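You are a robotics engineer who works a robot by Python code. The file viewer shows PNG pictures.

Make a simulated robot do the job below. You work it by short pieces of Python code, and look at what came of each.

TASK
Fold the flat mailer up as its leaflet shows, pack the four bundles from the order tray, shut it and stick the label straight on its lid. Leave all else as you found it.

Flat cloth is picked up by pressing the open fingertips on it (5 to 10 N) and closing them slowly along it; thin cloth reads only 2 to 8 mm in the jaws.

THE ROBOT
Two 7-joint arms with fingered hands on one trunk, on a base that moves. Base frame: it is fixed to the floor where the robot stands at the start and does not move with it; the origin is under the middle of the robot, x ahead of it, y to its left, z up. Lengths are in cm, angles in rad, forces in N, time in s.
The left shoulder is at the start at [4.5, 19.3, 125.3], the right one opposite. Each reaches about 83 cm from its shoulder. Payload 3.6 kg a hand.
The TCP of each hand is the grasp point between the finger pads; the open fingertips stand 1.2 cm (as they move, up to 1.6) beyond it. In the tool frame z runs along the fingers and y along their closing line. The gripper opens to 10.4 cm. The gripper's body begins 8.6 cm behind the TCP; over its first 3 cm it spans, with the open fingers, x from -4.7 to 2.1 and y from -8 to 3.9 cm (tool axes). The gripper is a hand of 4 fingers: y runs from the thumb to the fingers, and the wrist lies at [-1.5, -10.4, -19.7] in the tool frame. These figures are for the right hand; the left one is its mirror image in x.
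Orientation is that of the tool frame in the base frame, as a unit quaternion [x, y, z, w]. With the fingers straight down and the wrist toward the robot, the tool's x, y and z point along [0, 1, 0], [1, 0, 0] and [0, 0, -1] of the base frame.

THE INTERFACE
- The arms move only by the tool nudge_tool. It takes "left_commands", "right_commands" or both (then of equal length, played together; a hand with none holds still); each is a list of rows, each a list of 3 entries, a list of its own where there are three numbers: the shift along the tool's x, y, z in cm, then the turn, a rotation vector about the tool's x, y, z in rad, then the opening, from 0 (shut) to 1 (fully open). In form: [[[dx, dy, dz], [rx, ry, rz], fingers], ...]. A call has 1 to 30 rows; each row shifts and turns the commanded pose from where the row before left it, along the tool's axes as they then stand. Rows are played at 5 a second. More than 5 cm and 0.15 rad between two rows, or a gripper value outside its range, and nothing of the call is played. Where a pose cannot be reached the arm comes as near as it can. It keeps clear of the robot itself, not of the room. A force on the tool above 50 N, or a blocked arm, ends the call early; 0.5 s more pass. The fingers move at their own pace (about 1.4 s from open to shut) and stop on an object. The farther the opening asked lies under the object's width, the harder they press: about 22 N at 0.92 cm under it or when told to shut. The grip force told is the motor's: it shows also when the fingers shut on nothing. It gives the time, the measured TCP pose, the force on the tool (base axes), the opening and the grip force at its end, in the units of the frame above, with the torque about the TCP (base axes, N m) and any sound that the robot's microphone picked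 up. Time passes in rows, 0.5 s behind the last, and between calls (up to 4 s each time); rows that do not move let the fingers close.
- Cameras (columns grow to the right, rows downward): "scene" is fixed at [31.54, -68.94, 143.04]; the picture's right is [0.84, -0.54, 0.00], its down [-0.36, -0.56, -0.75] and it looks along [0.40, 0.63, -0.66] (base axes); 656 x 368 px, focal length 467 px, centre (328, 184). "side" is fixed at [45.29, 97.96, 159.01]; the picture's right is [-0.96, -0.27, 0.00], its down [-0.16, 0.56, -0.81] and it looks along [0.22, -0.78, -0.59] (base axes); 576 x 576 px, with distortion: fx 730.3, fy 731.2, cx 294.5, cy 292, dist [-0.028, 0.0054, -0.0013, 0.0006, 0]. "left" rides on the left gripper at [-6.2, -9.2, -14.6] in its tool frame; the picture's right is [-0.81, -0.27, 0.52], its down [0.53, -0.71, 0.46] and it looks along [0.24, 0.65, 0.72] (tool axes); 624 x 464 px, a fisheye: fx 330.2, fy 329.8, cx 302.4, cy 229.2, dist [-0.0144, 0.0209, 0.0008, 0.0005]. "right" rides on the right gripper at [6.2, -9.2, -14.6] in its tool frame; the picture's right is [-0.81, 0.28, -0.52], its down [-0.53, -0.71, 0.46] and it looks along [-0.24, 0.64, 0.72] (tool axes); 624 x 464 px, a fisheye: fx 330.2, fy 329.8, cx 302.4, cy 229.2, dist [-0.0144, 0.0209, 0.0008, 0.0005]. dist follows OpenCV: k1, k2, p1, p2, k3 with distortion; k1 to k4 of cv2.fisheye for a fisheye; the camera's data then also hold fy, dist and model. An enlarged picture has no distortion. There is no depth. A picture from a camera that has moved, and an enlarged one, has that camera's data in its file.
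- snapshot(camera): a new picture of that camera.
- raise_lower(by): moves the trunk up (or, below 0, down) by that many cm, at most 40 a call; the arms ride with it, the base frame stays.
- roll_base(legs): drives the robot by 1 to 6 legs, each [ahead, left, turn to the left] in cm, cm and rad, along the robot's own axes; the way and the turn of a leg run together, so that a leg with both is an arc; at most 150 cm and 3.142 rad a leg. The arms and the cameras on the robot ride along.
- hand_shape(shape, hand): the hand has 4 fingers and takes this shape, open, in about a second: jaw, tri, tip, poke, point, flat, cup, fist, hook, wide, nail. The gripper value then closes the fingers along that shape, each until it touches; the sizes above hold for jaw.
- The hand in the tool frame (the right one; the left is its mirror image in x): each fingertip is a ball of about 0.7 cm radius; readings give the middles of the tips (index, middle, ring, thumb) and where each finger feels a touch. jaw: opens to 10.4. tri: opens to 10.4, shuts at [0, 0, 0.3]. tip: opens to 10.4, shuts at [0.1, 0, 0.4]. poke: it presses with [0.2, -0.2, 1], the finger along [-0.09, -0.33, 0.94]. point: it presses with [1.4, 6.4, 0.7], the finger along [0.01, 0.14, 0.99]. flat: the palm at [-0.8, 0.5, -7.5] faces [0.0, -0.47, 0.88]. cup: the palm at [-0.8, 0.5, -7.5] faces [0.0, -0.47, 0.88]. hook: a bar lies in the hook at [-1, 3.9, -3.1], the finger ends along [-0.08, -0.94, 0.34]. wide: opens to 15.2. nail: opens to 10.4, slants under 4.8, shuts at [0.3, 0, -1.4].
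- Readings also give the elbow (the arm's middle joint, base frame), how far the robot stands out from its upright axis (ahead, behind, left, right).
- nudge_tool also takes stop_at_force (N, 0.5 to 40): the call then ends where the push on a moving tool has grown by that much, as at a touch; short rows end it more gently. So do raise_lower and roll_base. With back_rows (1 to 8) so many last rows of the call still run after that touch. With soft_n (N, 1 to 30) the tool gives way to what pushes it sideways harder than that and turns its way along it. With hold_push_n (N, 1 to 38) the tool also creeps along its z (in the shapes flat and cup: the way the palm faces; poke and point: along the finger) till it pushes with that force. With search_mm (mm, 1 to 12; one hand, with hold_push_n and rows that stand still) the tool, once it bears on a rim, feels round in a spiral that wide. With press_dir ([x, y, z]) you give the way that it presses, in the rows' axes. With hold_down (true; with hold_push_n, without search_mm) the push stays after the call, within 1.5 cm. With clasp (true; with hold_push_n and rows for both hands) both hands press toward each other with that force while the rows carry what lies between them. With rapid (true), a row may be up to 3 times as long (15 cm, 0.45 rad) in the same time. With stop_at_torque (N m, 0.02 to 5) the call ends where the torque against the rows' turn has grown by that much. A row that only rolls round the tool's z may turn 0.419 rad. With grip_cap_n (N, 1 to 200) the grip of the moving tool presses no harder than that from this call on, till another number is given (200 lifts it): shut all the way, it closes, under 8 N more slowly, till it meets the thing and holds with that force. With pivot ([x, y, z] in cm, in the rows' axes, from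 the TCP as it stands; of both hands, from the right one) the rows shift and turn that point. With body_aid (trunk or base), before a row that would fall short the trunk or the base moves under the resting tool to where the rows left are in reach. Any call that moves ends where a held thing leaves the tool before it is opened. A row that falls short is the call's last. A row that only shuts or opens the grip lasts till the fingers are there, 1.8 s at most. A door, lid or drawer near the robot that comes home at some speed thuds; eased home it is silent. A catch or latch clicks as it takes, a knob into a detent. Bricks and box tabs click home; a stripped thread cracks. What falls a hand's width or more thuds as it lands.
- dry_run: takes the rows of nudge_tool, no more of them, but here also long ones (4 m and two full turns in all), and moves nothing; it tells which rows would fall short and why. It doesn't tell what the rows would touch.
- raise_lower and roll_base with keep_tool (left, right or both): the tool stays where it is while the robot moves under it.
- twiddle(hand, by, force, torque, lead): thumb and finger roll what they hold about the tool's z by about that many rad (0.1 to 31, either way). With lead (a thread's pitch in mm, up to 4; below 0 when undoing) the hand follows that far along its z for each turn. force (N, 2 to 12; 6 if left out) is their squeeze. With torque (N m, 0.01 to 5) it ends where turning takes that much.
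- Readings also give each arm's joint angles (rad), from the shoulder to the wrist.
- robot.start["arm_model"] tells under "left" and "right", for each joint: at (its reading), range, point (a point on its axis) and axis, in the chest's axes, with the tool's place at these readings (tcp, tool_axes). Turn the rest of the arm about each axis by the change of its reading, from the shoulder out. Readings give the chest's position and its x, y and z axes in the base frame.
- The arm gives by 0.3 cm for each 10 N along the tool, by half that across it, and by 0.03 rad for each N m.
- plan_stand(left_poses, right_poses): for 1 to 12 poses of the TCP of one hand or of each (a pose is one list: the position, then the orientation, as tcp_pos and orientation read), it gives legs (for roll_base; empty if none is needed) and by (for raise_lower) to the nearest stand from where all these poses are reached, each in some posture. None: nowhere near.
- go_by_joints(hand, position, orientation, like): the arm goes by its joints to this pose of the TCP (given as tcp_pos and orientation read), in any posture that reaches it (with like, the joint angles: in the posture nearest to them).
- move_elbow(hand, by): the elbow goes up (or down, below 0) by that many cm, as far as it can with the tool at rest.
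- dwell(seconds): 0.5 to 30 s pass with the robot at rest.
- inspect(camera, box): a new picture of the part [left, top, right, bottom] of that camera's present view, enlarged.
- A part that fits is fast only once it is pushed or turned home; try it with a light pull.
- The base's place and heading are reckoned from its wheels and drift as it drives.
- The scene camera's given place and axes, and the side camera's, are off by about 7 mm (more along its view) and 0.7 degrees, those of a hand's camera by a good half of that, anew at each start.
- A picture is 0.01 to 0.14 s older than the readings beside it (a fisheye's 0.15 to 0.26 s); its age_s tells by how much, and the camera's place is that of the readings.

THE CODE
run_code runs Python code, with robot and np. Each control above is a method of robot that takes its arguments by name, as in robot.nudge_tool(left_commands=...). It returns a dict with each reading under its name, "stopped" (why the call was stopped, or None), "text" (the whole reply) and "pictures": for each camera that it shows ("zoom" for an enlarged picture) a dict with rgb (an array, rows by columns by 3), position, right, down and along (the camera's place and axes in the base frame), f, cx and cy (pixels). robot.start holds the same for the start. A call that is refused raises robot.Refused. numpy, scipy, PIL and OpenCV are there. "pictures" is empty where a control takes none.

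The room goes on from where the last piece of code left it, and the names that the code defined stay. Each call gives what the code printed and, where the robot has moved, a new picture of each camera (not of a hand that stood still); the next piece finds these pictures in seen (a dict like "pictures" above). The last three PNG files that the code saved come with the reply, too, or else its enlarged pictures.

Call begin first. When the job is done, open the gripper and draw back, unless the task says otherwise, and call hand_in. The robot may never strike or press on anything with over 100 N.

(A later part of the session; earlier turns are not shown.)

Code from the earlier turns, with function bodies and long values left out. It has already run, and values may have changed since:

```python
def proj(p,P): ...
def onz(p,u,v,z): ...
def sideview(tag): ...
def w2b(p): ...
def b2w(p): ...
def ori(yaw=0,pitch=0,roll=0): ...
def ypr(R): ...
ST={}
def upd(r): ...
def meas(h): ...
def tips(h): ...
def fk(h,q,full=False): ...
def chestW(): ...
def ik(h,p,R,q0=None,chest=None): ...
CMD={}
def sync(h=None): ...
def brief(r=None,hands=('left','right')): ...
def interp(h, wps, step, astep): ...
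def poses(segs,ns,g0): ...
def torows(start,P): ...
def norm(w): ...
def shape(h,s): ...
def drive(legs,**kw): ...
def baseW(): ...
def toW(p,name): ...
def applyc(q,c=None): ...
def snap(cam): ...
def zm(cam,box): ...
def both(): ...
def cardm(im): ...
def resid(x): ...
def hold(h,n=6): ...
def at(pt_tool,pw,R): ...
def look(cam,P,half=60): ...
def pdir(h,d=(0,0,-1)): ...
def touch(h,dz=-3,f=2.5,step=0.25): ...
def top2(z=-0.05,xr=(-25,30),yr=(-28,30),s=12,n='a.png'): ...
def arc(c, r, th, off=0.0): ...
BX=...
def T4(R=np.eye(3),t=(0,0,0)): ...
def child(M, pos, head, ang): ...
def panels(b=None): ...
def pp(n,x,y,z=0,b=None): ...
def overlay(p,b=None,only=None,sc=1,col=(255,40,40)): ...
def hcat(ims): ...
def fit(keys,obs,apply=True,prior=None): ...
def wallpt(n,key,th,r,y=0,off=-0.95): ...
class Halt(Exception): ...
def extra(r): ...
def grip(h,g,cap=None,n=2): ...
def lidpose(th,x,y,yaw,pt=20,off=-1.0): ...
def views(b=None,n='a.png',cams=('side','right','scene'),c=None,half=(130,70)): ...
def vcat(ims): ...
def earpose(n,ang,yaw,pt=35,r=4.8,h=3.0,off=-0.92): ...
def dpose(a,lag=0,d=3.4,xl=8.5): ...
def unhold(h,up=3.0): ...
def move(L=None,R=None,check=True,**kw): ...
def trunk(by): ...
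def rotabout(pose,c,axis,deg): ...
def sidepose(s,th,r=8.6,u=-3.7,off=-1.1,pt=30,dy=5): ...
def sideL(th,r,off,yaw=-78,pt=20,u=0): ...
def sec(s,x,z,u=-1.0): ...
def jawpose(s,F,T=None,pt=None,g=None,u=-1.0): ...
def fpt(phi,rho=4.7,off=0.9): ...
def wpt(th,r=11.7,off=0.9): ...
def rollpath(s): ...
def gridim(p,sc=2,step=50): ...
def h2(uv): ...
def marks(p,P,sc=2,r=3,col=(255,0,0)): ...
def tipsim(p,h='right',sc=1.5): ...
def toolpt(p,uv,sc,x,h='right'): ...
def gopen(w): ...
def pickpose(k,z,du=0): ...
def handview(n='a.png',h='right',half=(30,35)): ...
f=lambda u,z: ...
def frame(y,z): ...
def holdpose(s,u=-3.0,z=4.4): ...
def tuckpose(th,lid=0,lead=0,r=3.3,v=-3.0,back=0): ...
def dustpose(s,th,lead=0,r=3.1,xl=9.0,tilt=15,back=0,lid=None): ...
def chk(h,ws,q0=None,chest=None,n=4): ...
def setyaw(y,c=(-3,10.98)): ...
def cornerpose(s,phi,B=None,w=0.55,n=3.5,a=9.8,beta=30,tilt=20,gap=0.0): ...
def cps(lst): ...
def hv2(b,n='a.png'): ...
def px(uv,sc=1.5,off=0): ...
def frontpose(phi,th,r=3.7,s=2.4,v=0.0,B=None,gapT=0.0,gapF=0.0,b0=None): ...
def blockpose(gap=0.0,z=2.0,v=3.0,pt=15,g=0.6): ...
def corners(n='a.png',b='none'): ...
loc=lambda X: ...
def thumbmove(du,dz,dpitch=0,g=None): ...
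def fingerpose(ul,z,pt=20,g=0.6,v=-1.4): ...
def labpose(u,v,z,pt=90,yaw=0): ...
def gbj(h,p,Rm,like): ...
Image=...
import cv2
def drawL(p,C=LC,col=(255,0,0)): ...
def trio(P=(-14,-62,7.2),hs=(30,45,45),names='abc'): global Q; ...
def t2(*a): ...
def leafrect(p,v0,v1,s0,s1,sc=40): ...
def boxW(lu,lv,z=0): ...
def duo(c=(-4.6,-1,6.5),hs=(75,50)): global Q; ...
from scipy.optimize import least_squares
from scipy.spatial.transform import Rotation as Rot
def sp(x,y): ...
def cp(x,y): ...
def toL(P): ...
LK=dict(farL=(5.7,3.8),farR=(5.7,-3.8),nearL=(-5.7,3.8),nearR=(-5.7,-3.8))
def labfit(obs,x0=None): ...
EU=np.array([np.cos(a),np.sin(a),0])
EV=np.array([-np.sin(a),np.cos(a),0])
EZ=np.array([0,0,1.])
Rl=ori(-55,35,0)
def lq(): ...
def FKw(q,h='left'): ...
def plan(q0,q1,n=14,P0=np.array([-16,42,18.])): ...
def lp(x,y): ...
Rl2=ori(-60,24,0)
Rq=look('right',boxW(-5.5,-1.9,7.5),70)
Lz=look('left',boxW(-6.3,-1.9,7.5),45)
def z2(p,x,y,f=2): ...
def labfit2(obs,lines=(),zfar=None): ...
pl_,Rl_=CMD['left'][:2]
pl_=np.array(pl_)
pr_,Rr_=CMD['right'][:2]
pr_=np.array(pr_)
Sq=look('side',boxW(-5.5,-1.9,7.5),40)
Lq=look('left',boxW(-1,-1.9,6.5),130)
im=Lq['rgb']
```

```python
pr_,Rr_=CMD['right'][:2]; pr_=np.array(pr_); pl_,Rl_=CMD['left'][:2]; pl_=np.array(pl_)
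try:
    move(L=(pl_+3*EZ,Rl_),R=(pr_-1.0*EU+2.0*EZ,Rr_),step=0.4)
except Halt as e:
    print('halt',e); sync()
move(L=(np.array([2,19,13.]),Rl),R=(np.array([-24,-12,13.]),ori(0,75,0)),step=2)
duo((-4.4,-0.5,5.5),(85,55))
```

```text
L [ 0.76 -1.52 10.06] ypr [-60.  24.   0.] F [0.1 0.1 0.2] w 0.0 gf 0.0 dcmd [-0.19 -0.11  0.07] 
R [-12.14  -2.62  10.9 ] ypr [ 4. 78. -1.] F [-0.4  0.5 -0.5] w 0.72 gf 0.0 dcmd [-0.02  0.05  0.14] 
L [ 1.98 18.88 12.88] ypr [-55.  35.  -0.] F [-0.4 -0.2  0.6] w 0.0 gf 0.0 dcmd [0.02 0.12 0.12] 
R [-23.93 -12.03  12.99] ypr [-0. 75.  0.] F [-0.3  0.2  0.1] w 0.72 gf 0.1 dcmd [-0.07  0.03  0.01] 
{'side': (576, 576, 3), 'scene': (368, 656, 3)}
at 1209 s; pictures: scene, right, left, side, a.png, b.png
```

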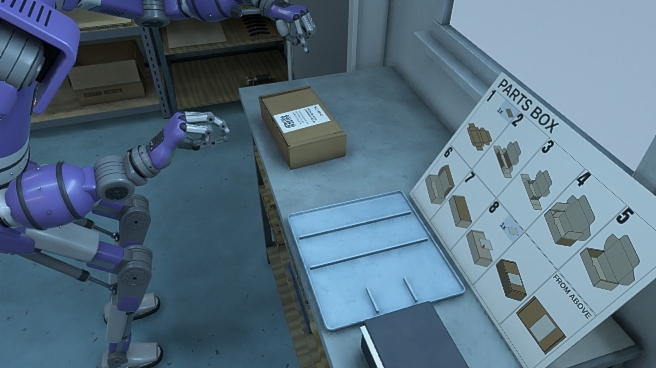

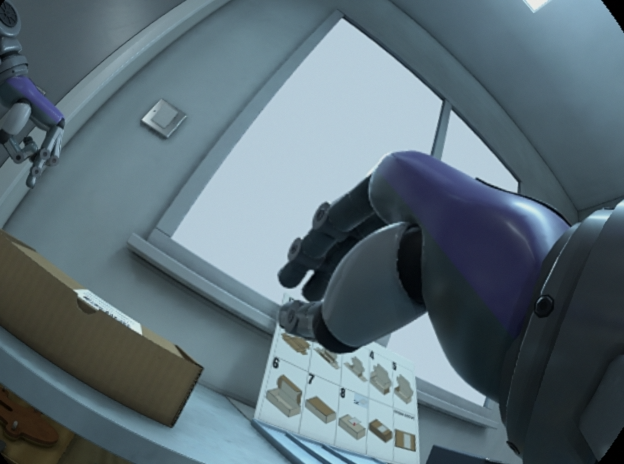

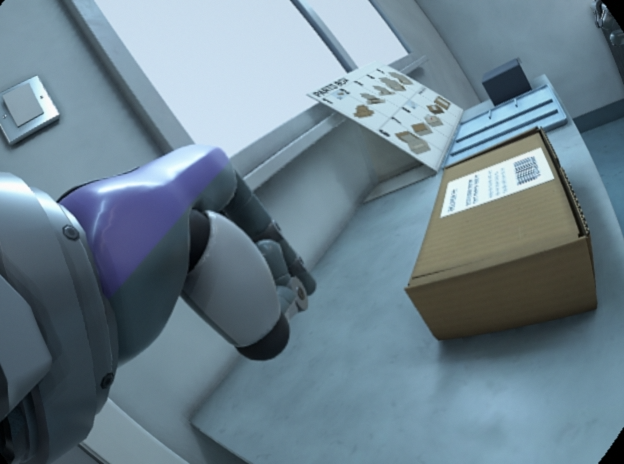

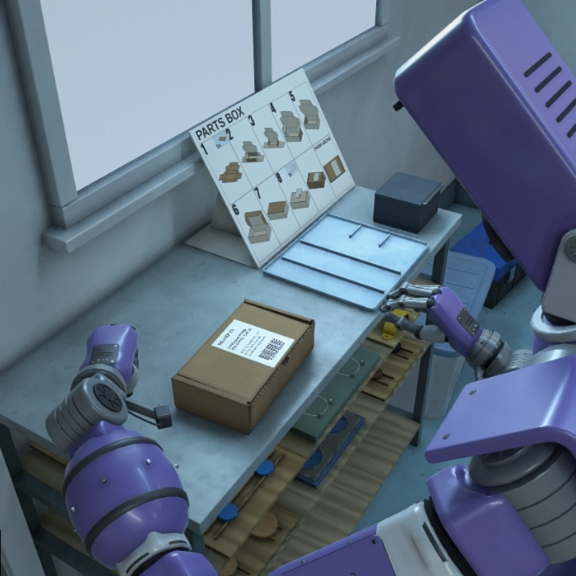

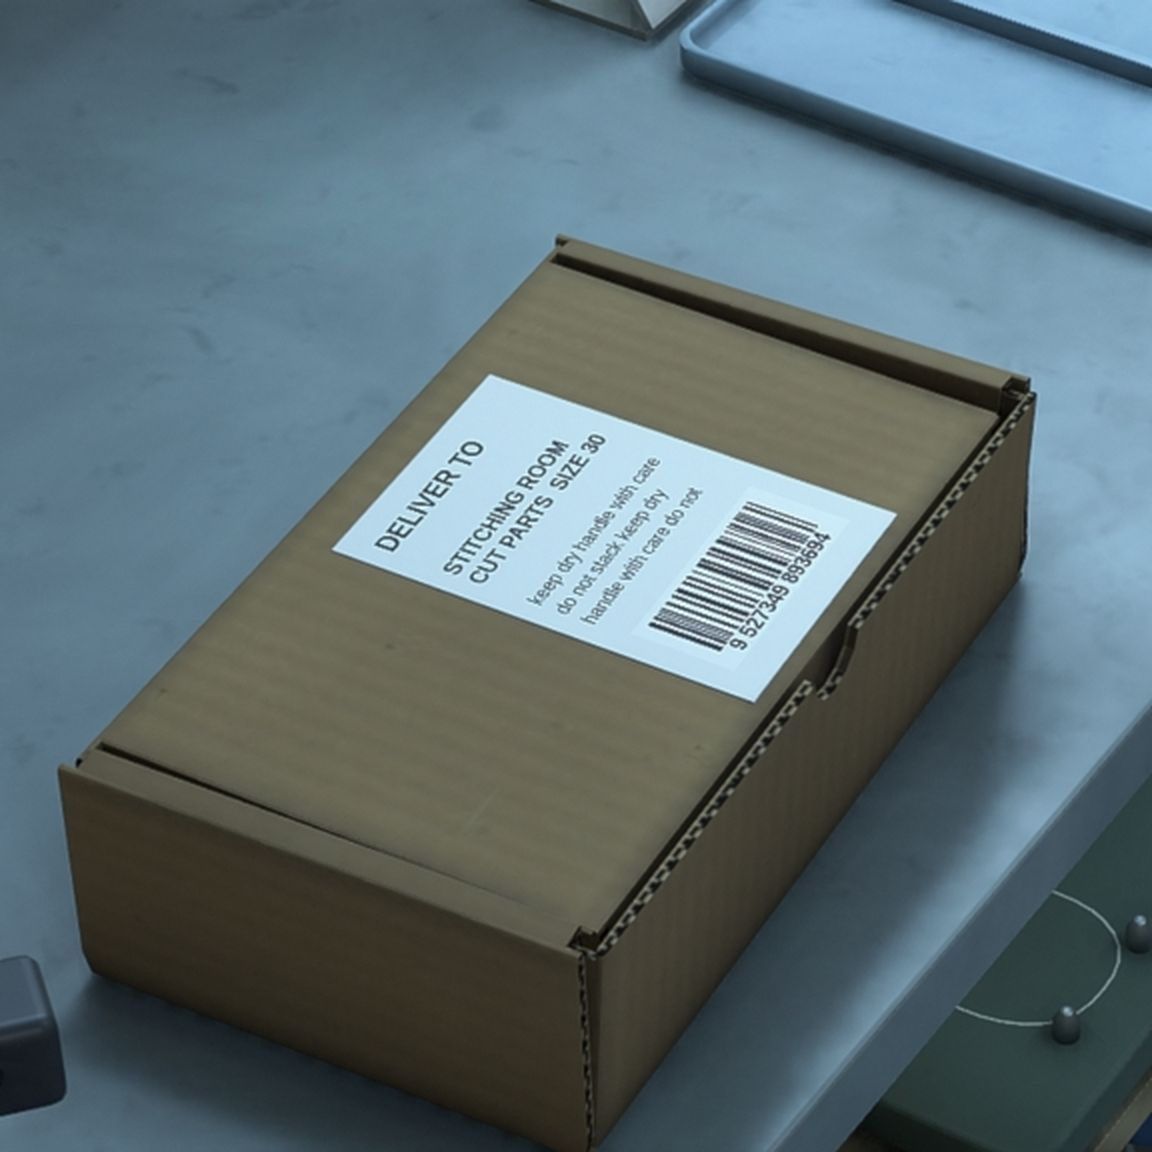

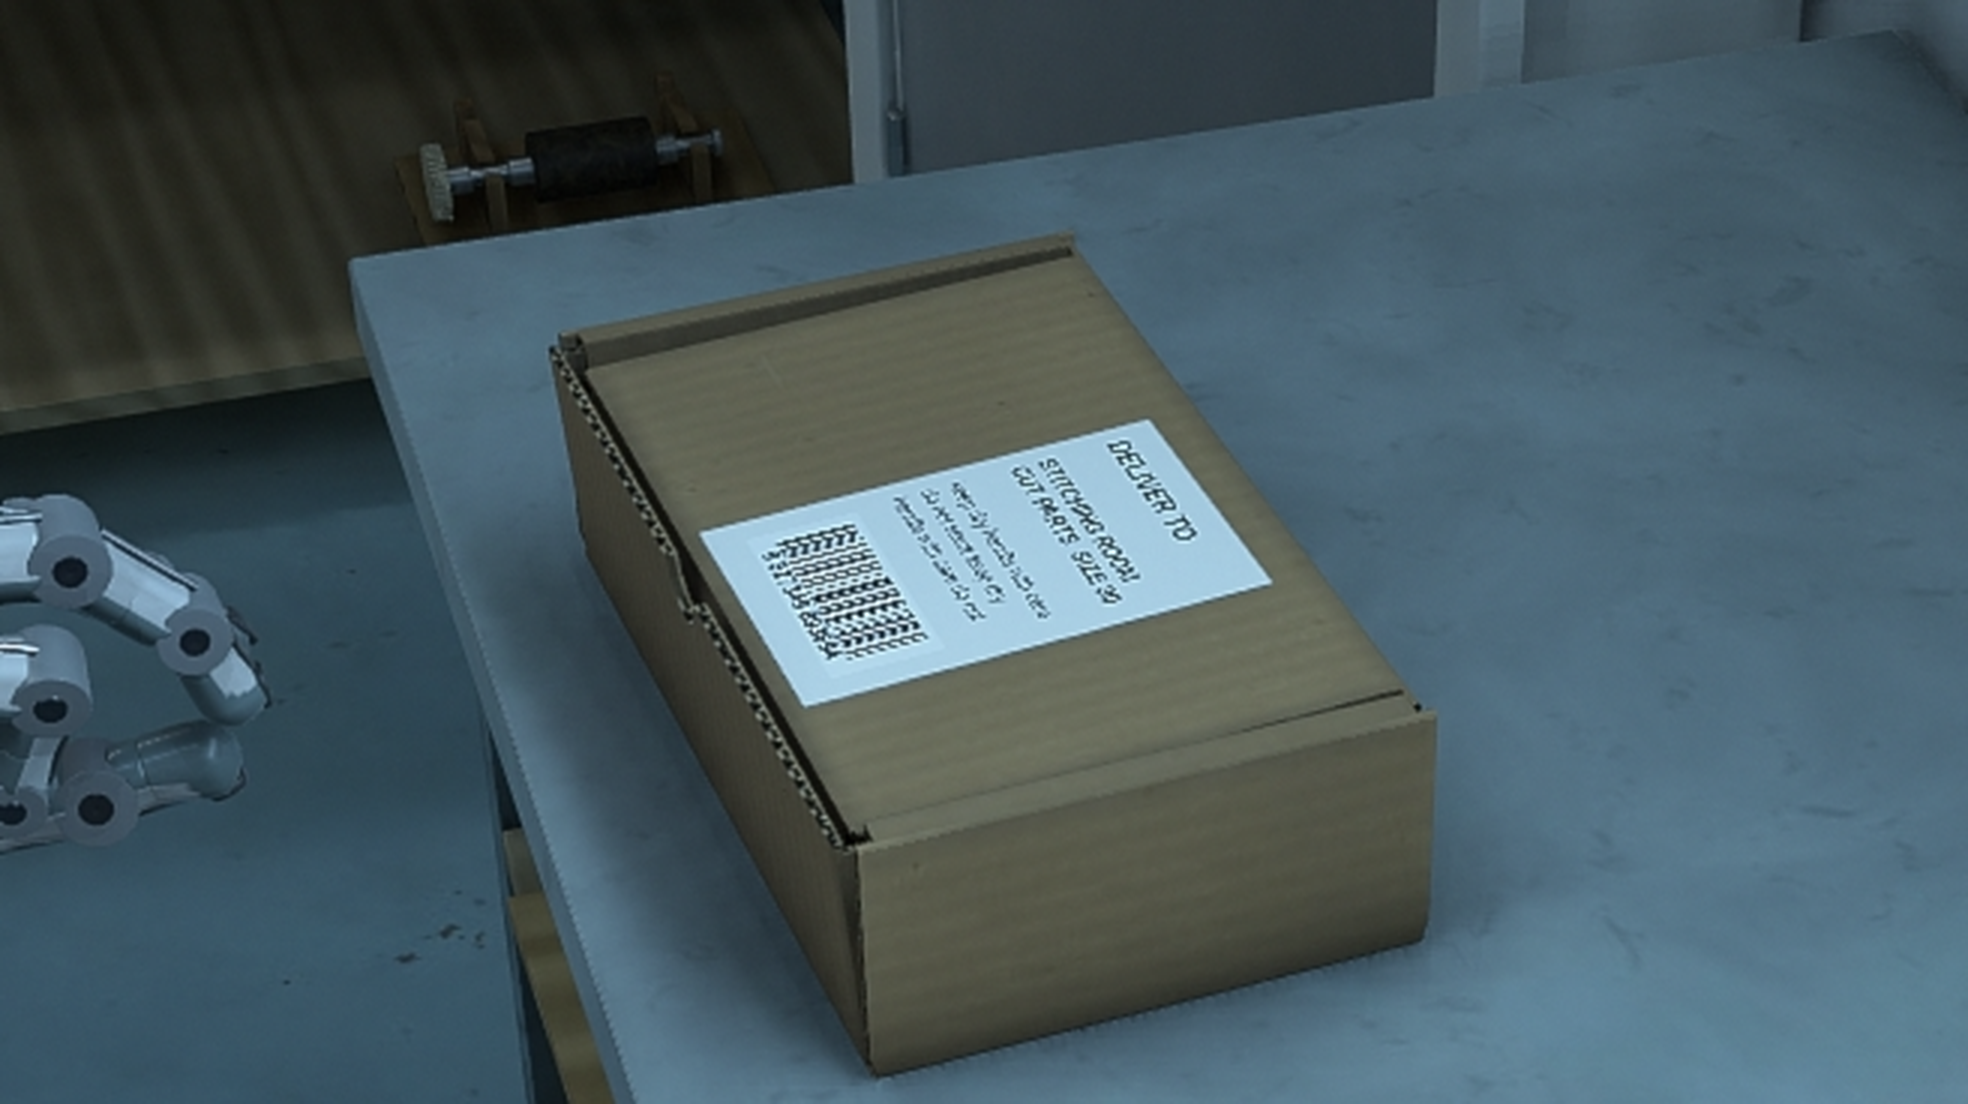

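```python
S,C=Q['side'],Q['scene']
x,LP=labfit([('farL',sp(332,549)),('farR',sp(491,374)),('nearL',sp(754,703)),('nearR',sp(896,513)),('farL',cp(1149,419)),('farR',cp(1273,582)),('nearL',cp(700,532)),('nearR',cp(803,706))])
S0,C0=S,C
offL=-0.35*EU+0.1*EV
TB=np.array(ST['left_fingertips'][0]); print(TB)
c0=boxW(-0.4,-1.6)+offL
move(L=[(at(TB,c0+11*EZ,Rl2),Rl2),(at(TB,c0+7.6*EZ,Rl2),Rl2)],step=1.5,still=1)
touch('left',dz=-1.3,f=1.8,step=0.12)
print(toL(tips('left')[0]))
```

```text
centre [-0.42 -1.61  6.18] yaw-box 0.35 tilt -1.97 roll -0.06 res [-1.   0.1 -0.8 -0.6 -0.3 -0.3  1.2  0.2 -0.1  0.3 -0.2  0.5 -0.6  0.1 -0.1  0.2]
  farL [5.26 2.22 6.37]
  farR [ 5.3  -5.38  6.38]
  nearL [-6.14  2.16  5.98]
  nearR [-6.09 -5.44  5.99]
[-0.19  0.02  0.28]
L [-5.02 -1.59  7.75] ypr [-60.  24.  -0.] F [-0.2  0.4  0.2] w 0.0 gf 0.0 dcmd [0.01 0.21 0.1 ] 
  >> stopped in row 11 (left hand): the force on the tool changed by as much as was asked; the commanded pose now lies on the row's line, as far along as the tool got
STOPPED: stopped in row 11 (left hand): the force on the tool changed by as much as was asked; the commanded pose now lies on the row's line, as far along as the tool got
L [-5.02 -1.34  6.92] ypr [-60.  24.  -0.] F [ 0.2 -0.9  2. ] w 0.0 gf 0.0 dcmd [0. 0. 0.] {'touch': [[-0.32, -0.35, 0.76], None, None, None]}
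[-0.93 -1.35  6.67]
at 1216 s; pictures: scene, left, side
```

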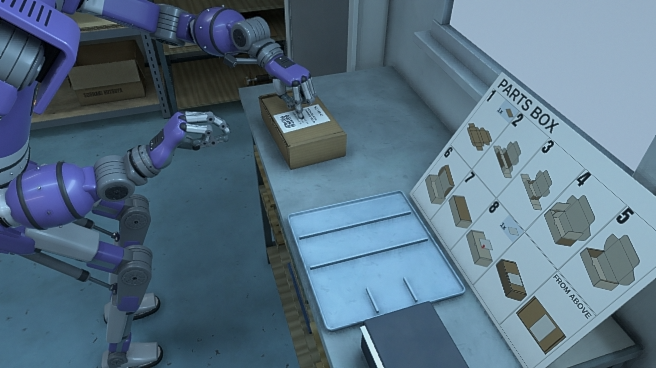

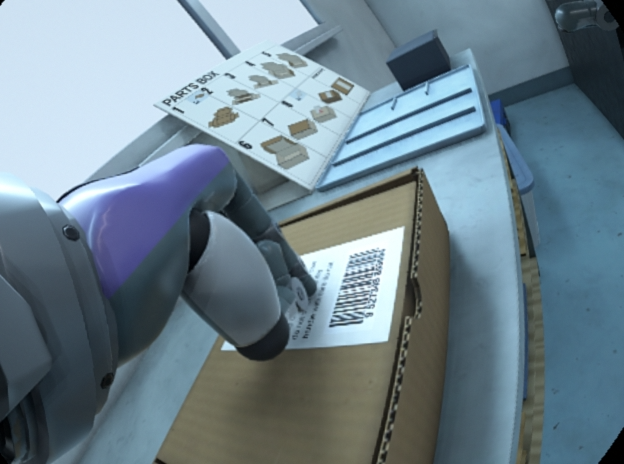

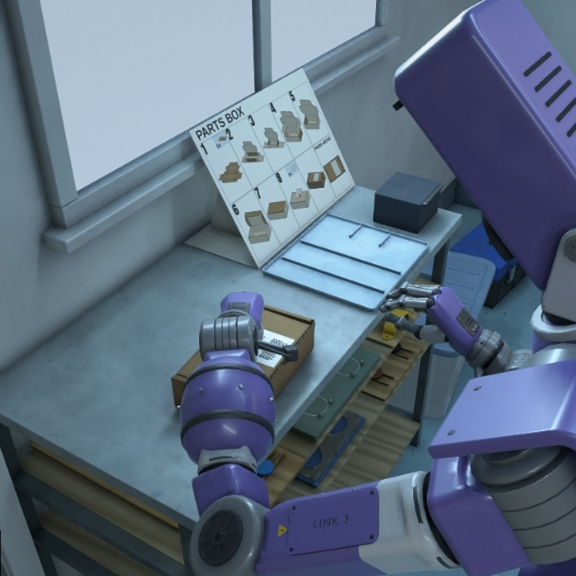

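```python
Ca=look('scene',np.array([-4.4,-0.5,5.5]),55)
pl_,Rl_=CMD['left'][:2]; pl_=np.array(pl_)
try:
    move(L=(pl_+0.45*EU-0.35*EV-0.04*EZ,Rl_),step=0.08,still=3)
except Halt as e: print('halt',e); sync()
print(ST.get('left_mean force'), toL(tips('left')[0]))
Cb=look('scene',np.array([-4.4,-0.5,5.5]),55)
g=lambda p: cv2.cvtColor(p['rgb'],cv2.COLOR_RGB2GRAY)
im=np.stack([g(Ca),g(Cb),g(Cb)],-1)
Image.fromarray(im).resize((1968,1104),Image.LANCZOS).save('a.png')
```

```text
L [-4.58 -1.73  6.86] ypr [-60.  24.  -0.] F [-0.6  0.2  2. ] w 0.0 gf 0.0 dcmd [0.03 0.07 0.02] {'touch': [[-0.25, 0.44, 0.99], None, None, None]}
[-0.54, 0.38, 2.04] [-0.15 -2.25  6.68]
at 1218 s; pictures: scene, left, side, a.png
```

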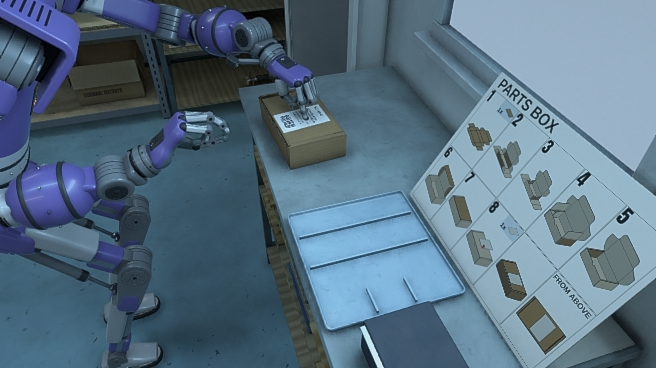

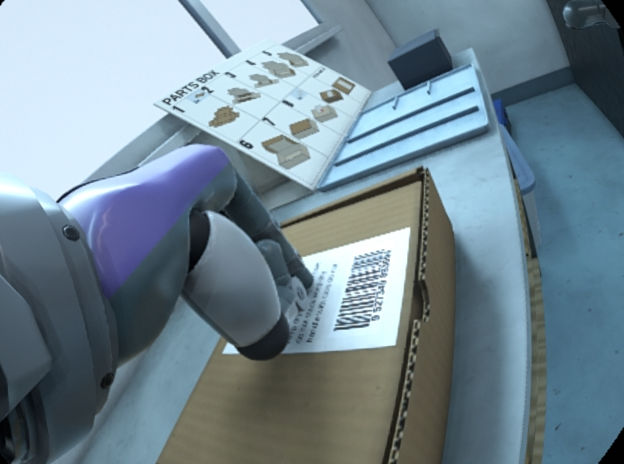

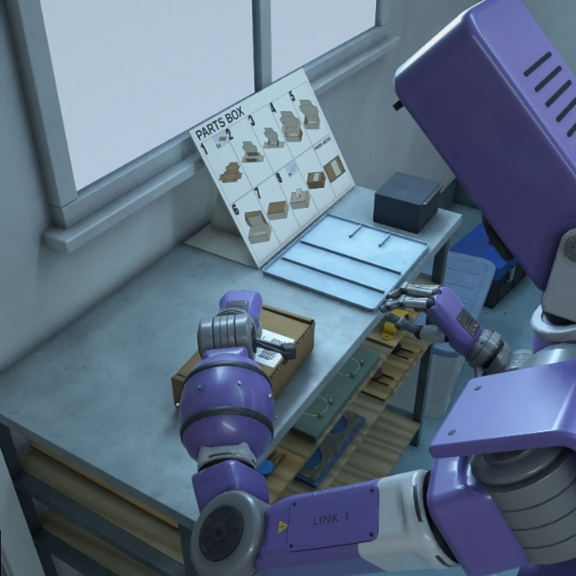

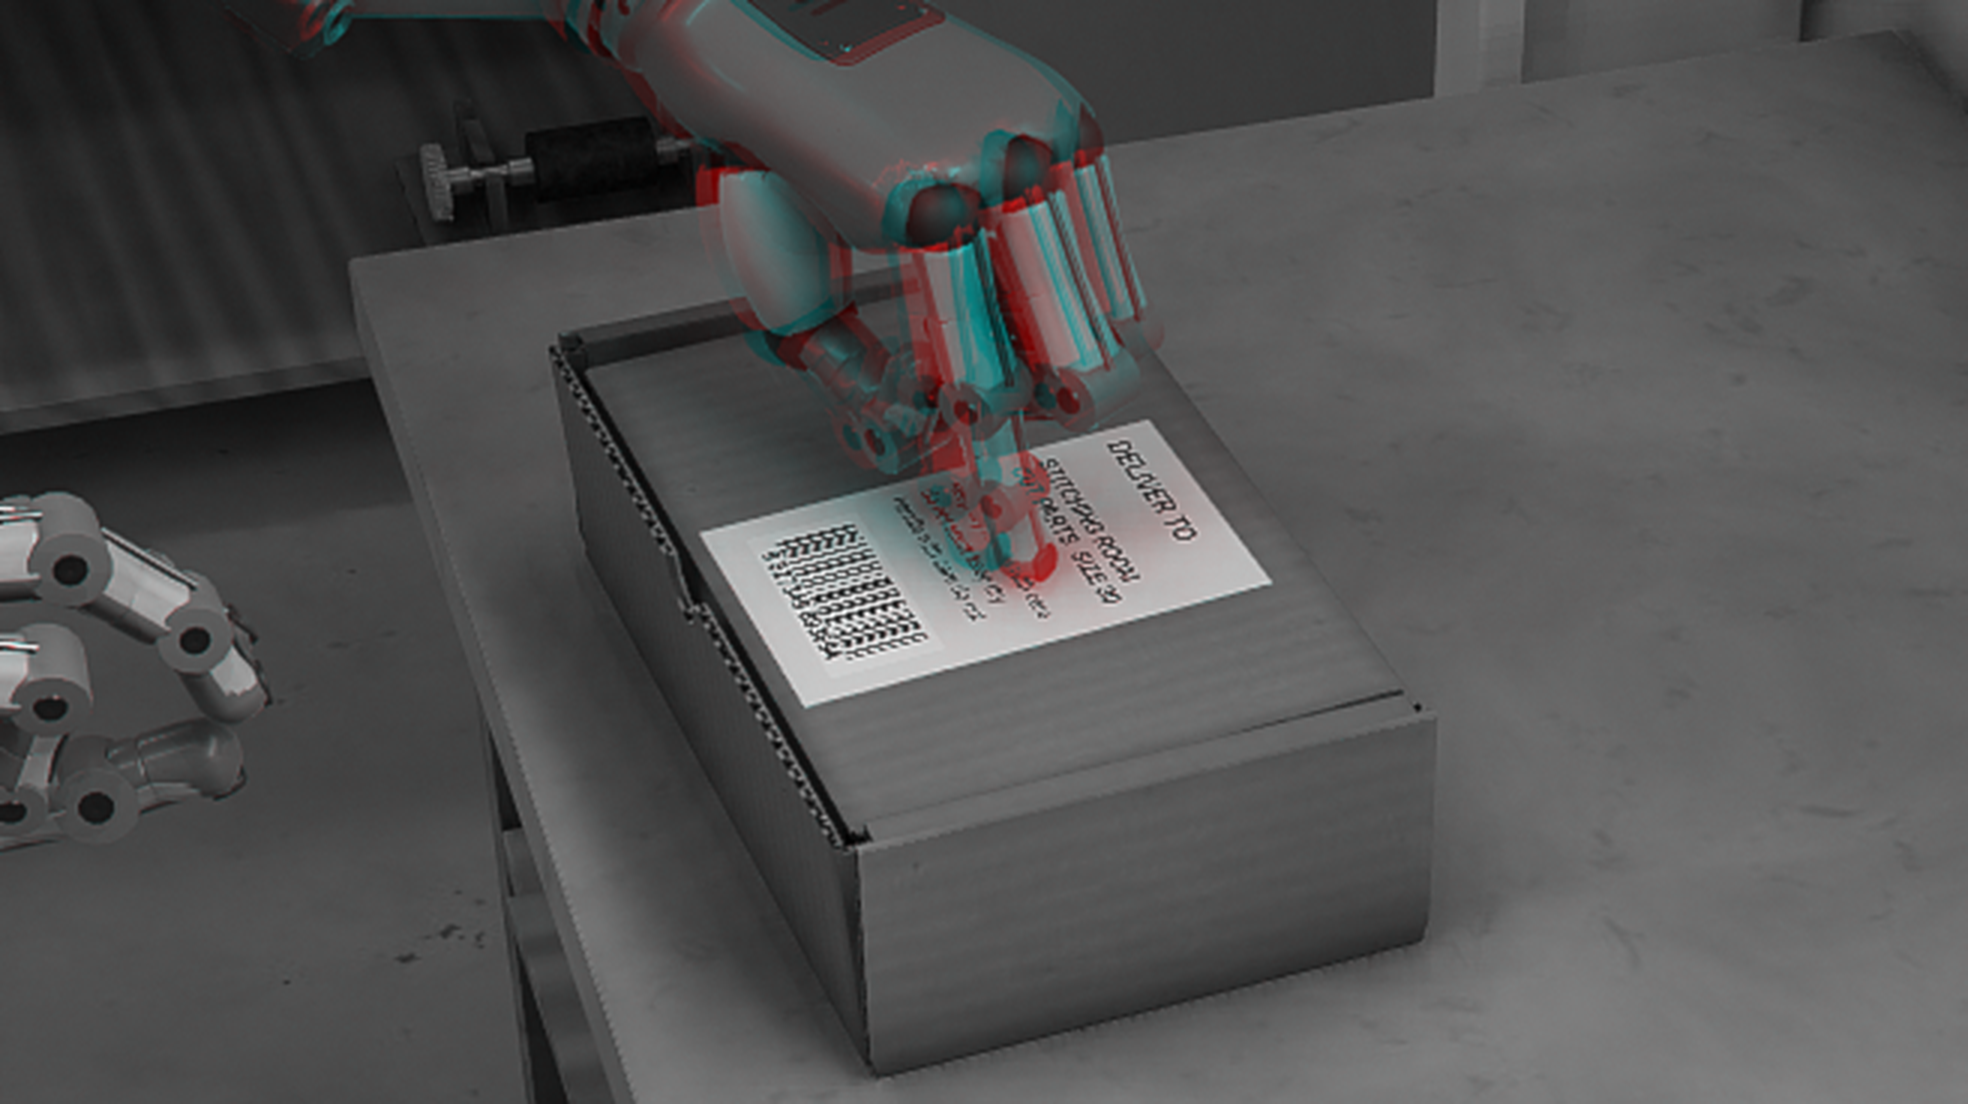

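```python
for n in [4,7,10]:
    hold('left',n)
    robot_r=robot.dwell(seconds=1.0); upd(robot_r)
    print(n,toL(tips('left')[0]),ST.get('left_mean force'),[l for l in robot_r['text'].split('\n') if 'heard' in l])
Cb=look('scene',np.array([-4.4,-0.5,5.5]),55)
im=np.stack([g(Ca),g(Cb),g(Cb)],-1)
Image.fromarray(im).resize((1968,1104),Image.LANCZOS).save('a.png')
```

```text
L [-4.62 -1.71  6.95] ypr [-60.  24.  -0.] F [ 0.8 -1.   3.8] w 0.0 gf 0.2 dcmd [0. 0. 0.] {'touch': [[-0.44, -0.11, 0.92], None, None, None]}
4 [-0.56 -1.71  6.62] [0.21, -1.06, 3.78] []
L [-4.65 -1.67  6.97] ypr [-60.  24.  -0.] F [-1.2  1.4  6.4] w 0.0 gf 0.1 dcmd [0. 0. 0.] {'touch': [[-0.5, 0.16, 1.03], None, None, None]}
7 [-0.28 -2.12  6.65] [-1.64, 2.22, 6.69] []
L [-4.52 -1.85  7.04] ypr [-60.  25.  -0.] F [-0.5  0.1  8.9] w 0.0 gf 0.0 dcmd [0. 0. 0.] {'touch': [[-0.41, 0.44, 1.16], None, None, None]}
10 [-0.37 -1.98  6.81] [0.91, -2.84, 10.39] []
at 1225 s; pictures: scene, side, a.png
```

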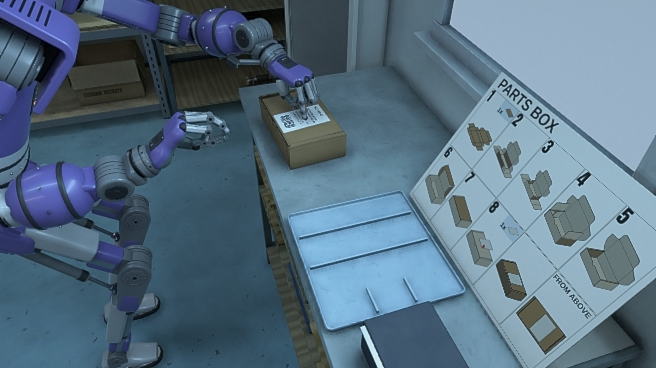

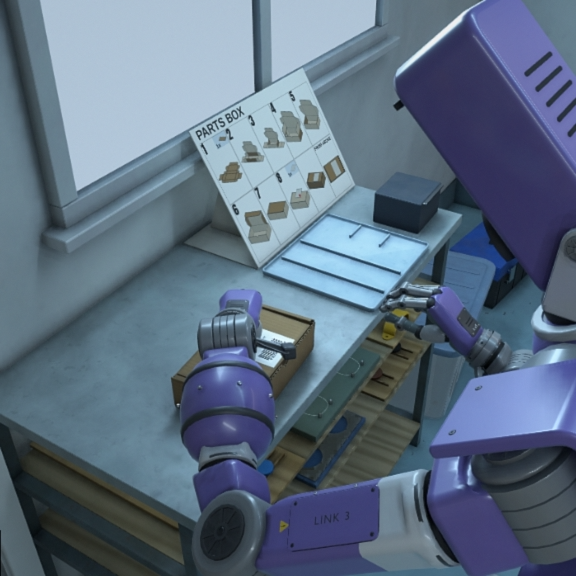

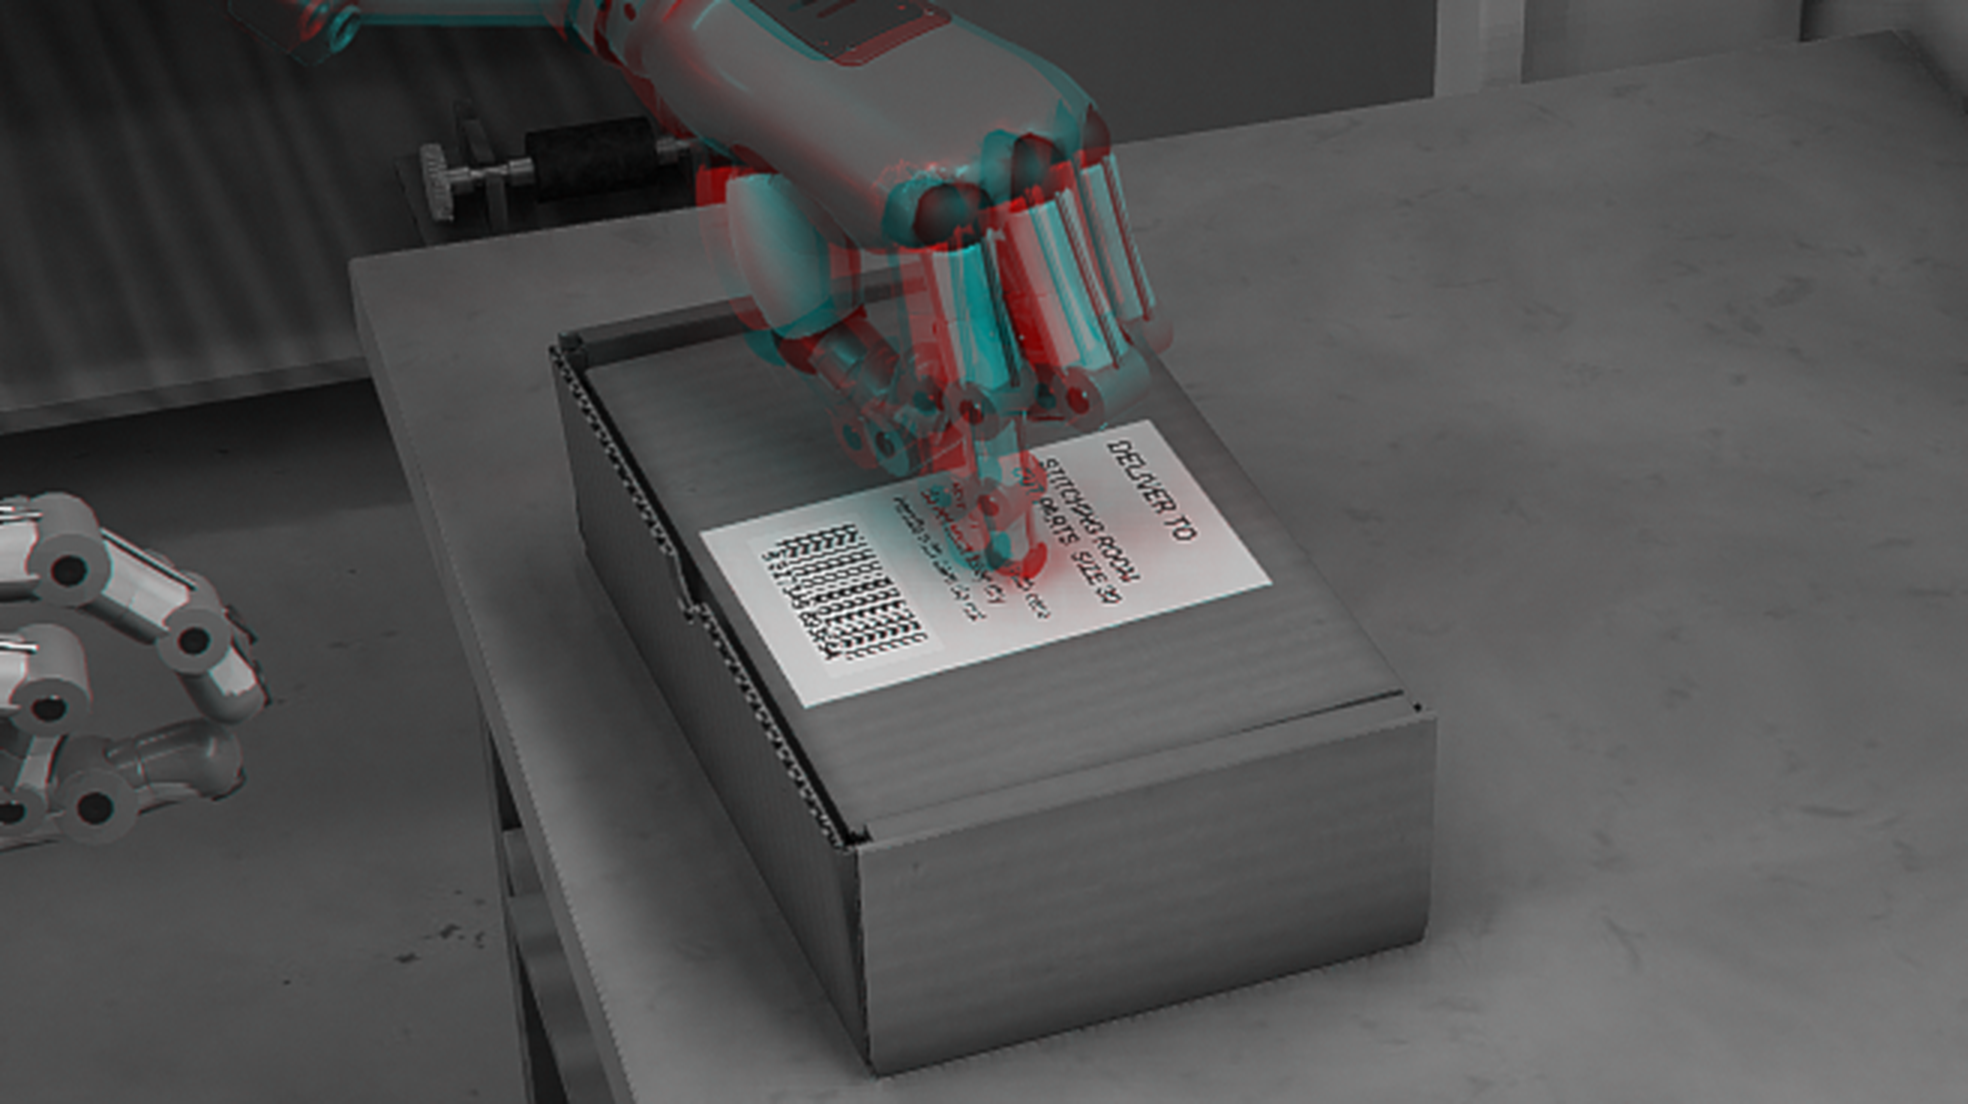

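```python
import io, contextlib
def dab(lu,lv,n=8):
    zl=6.18+0.034*(lu+0.42)
    c=boxW(lu,lv)+offL
    buf=io.StringIO()
    with contextlib.redirect_stdout(buf):
        move(L=[(at(TB,c+(zl+2.0)*EZ,Rl2),Rl2),(at(TB,c+(zl+1.15)*EZ,Rl2),Rl2)],step=1.2,still=1)
        touch('left',dz=-1.0,f=2.0,step=0.15)
        hold('left',n)
        r=robot.dwell(seconds=0.8); upd(r)
        f=ST.get('left_mean force'); t=toL(np.array(tips('left')[0])-offL)
        try: unhold('left',1.6)
        except Halt: 
            sync(); p,R=CMD['left'][:2]; move(L=(np.array(p)+1.2*EZ,R))
    print((lu,lv),'at',t,'F',f,'HEARD' if 'heard' in buf.getvalue() else '')
try: unhold('left',1.8)
except Halt: sync()
for lu,lv in [(4.3,-1.6),(4.3,1.3),(1.2,1.3),(-2.0,1.3),(-5.0,1.3),(-5.0,-1.6)]:
    dab(lu,lv)
Cb=look('scene',np.array([-4.4,-0.5,5.5]),55)
Image.fromarray(np.stack([g(Ca),g(Cb),g(Cb)],-1)).resize((1968,1104),Image.LANCZOS).save('a.png')
```

```text
L [-4.53 -1.64  8.02] ypr [-60.  24.  -0.] F [ 0.3 -0.6  0. ] w 0.0 gf 0.0 dcmd [0. 0. 0.] 
(4.3, -1.6) at [ 4.29 -1.76  6.85] F [-1.26, 1.56, 8.62] 
(4.3, 1.3) at [4.4  1.26 6.85] F [0.35, 0.46, 7.45] 
(1.2, 1.3) at [1.29 0.92 6.77] F [-1.05, 1.0, 7.52] 
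(-2.0, 1.3) at [-2.14  1.24  6.53] F [-0.97, 1.47, 7.77] 
(-5.0, 1.3) at [-4.99  1.4   6.52] F [-0.46, 1.04, 7.82] 
(-5.0, -1.6) at [-4.79 -1.6   6.51] F [0.05, -0.27, 7.13]
at 1264 s; pictures: scene, left, side, a.png
```

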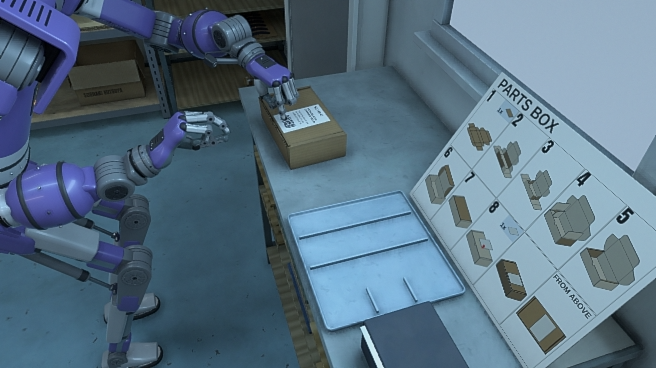

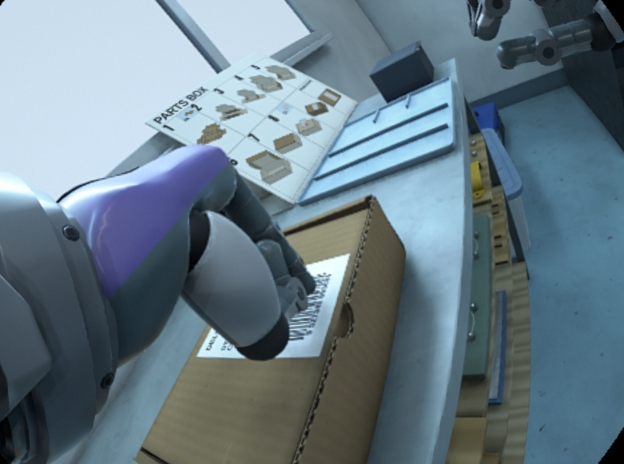

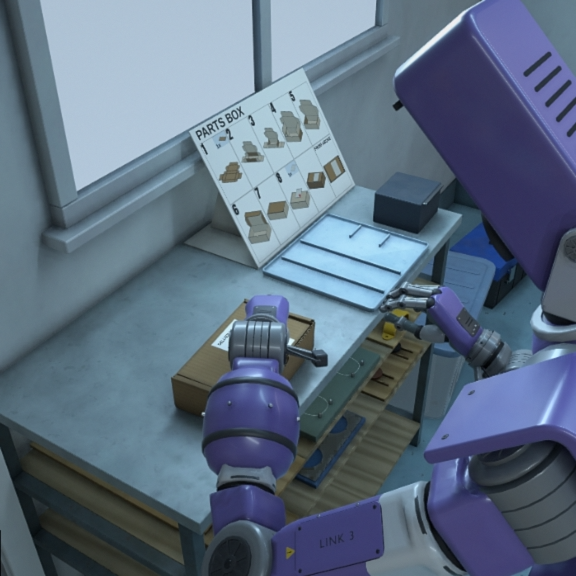

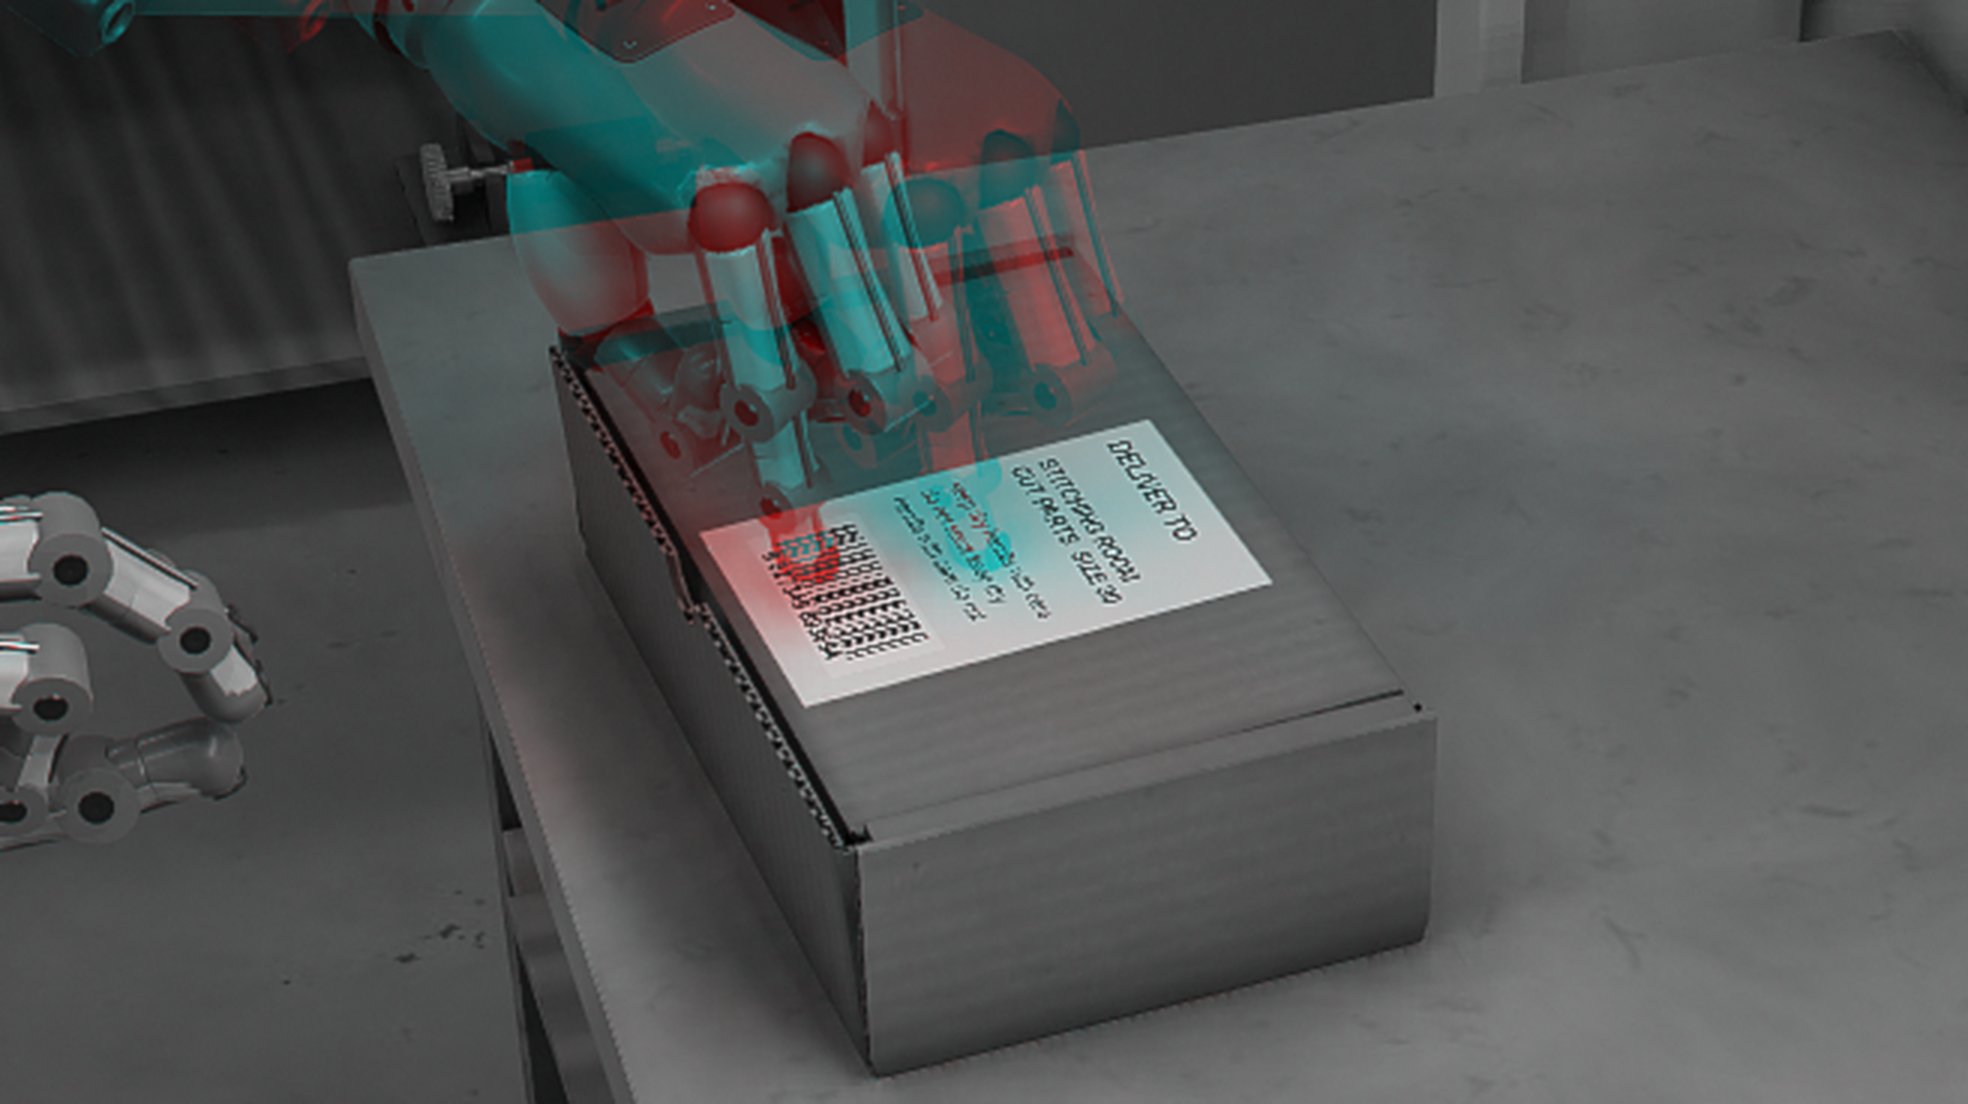

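```python
for lu,lv in [(-5.0,-4.5),(-2.0,-4.5),(-2.6,-1.6),(1.8,-1.6),(1.2,-4.5),(4.3,-4.5)]:
    dab(lu,lv)
Cb=look('scene',np.array([-4.4,-0.5,5.5]),55)
Image.fromarray(np.stack([g(Ca),g(Cb),g(Cb)],-1)).resize((1968,1104),Image.LANCZOS).save('a.png')
```

```text
(-5.0, -4.5) at [-5.23 -4.51  6.42] F [0.42, -0.02, 7.24] 
(-2.0, -4.5) at [-2.04 -4.56  6.55] F [-1.16, 1.88, 7.35] 
(-2.6, -1.6) at [-2.48 -1.81  6.54] F [-0.95, 1.13, 8.0] 
(1.8, -1.6) at [ 1.86 -1.49  6.84] F [-0.7, 0.6, 7.64] 
(1.2, -4.5) at [ 1.08 -4.53  6.78] F [-1.2, 2.52, 8.31] 
(4.3, -4.5) at [ 4.44 -4.72  6.8 ] F [-1.42, 1.41, 8.47]
at 1301 s; pictures: scene, left, side, a.png
```

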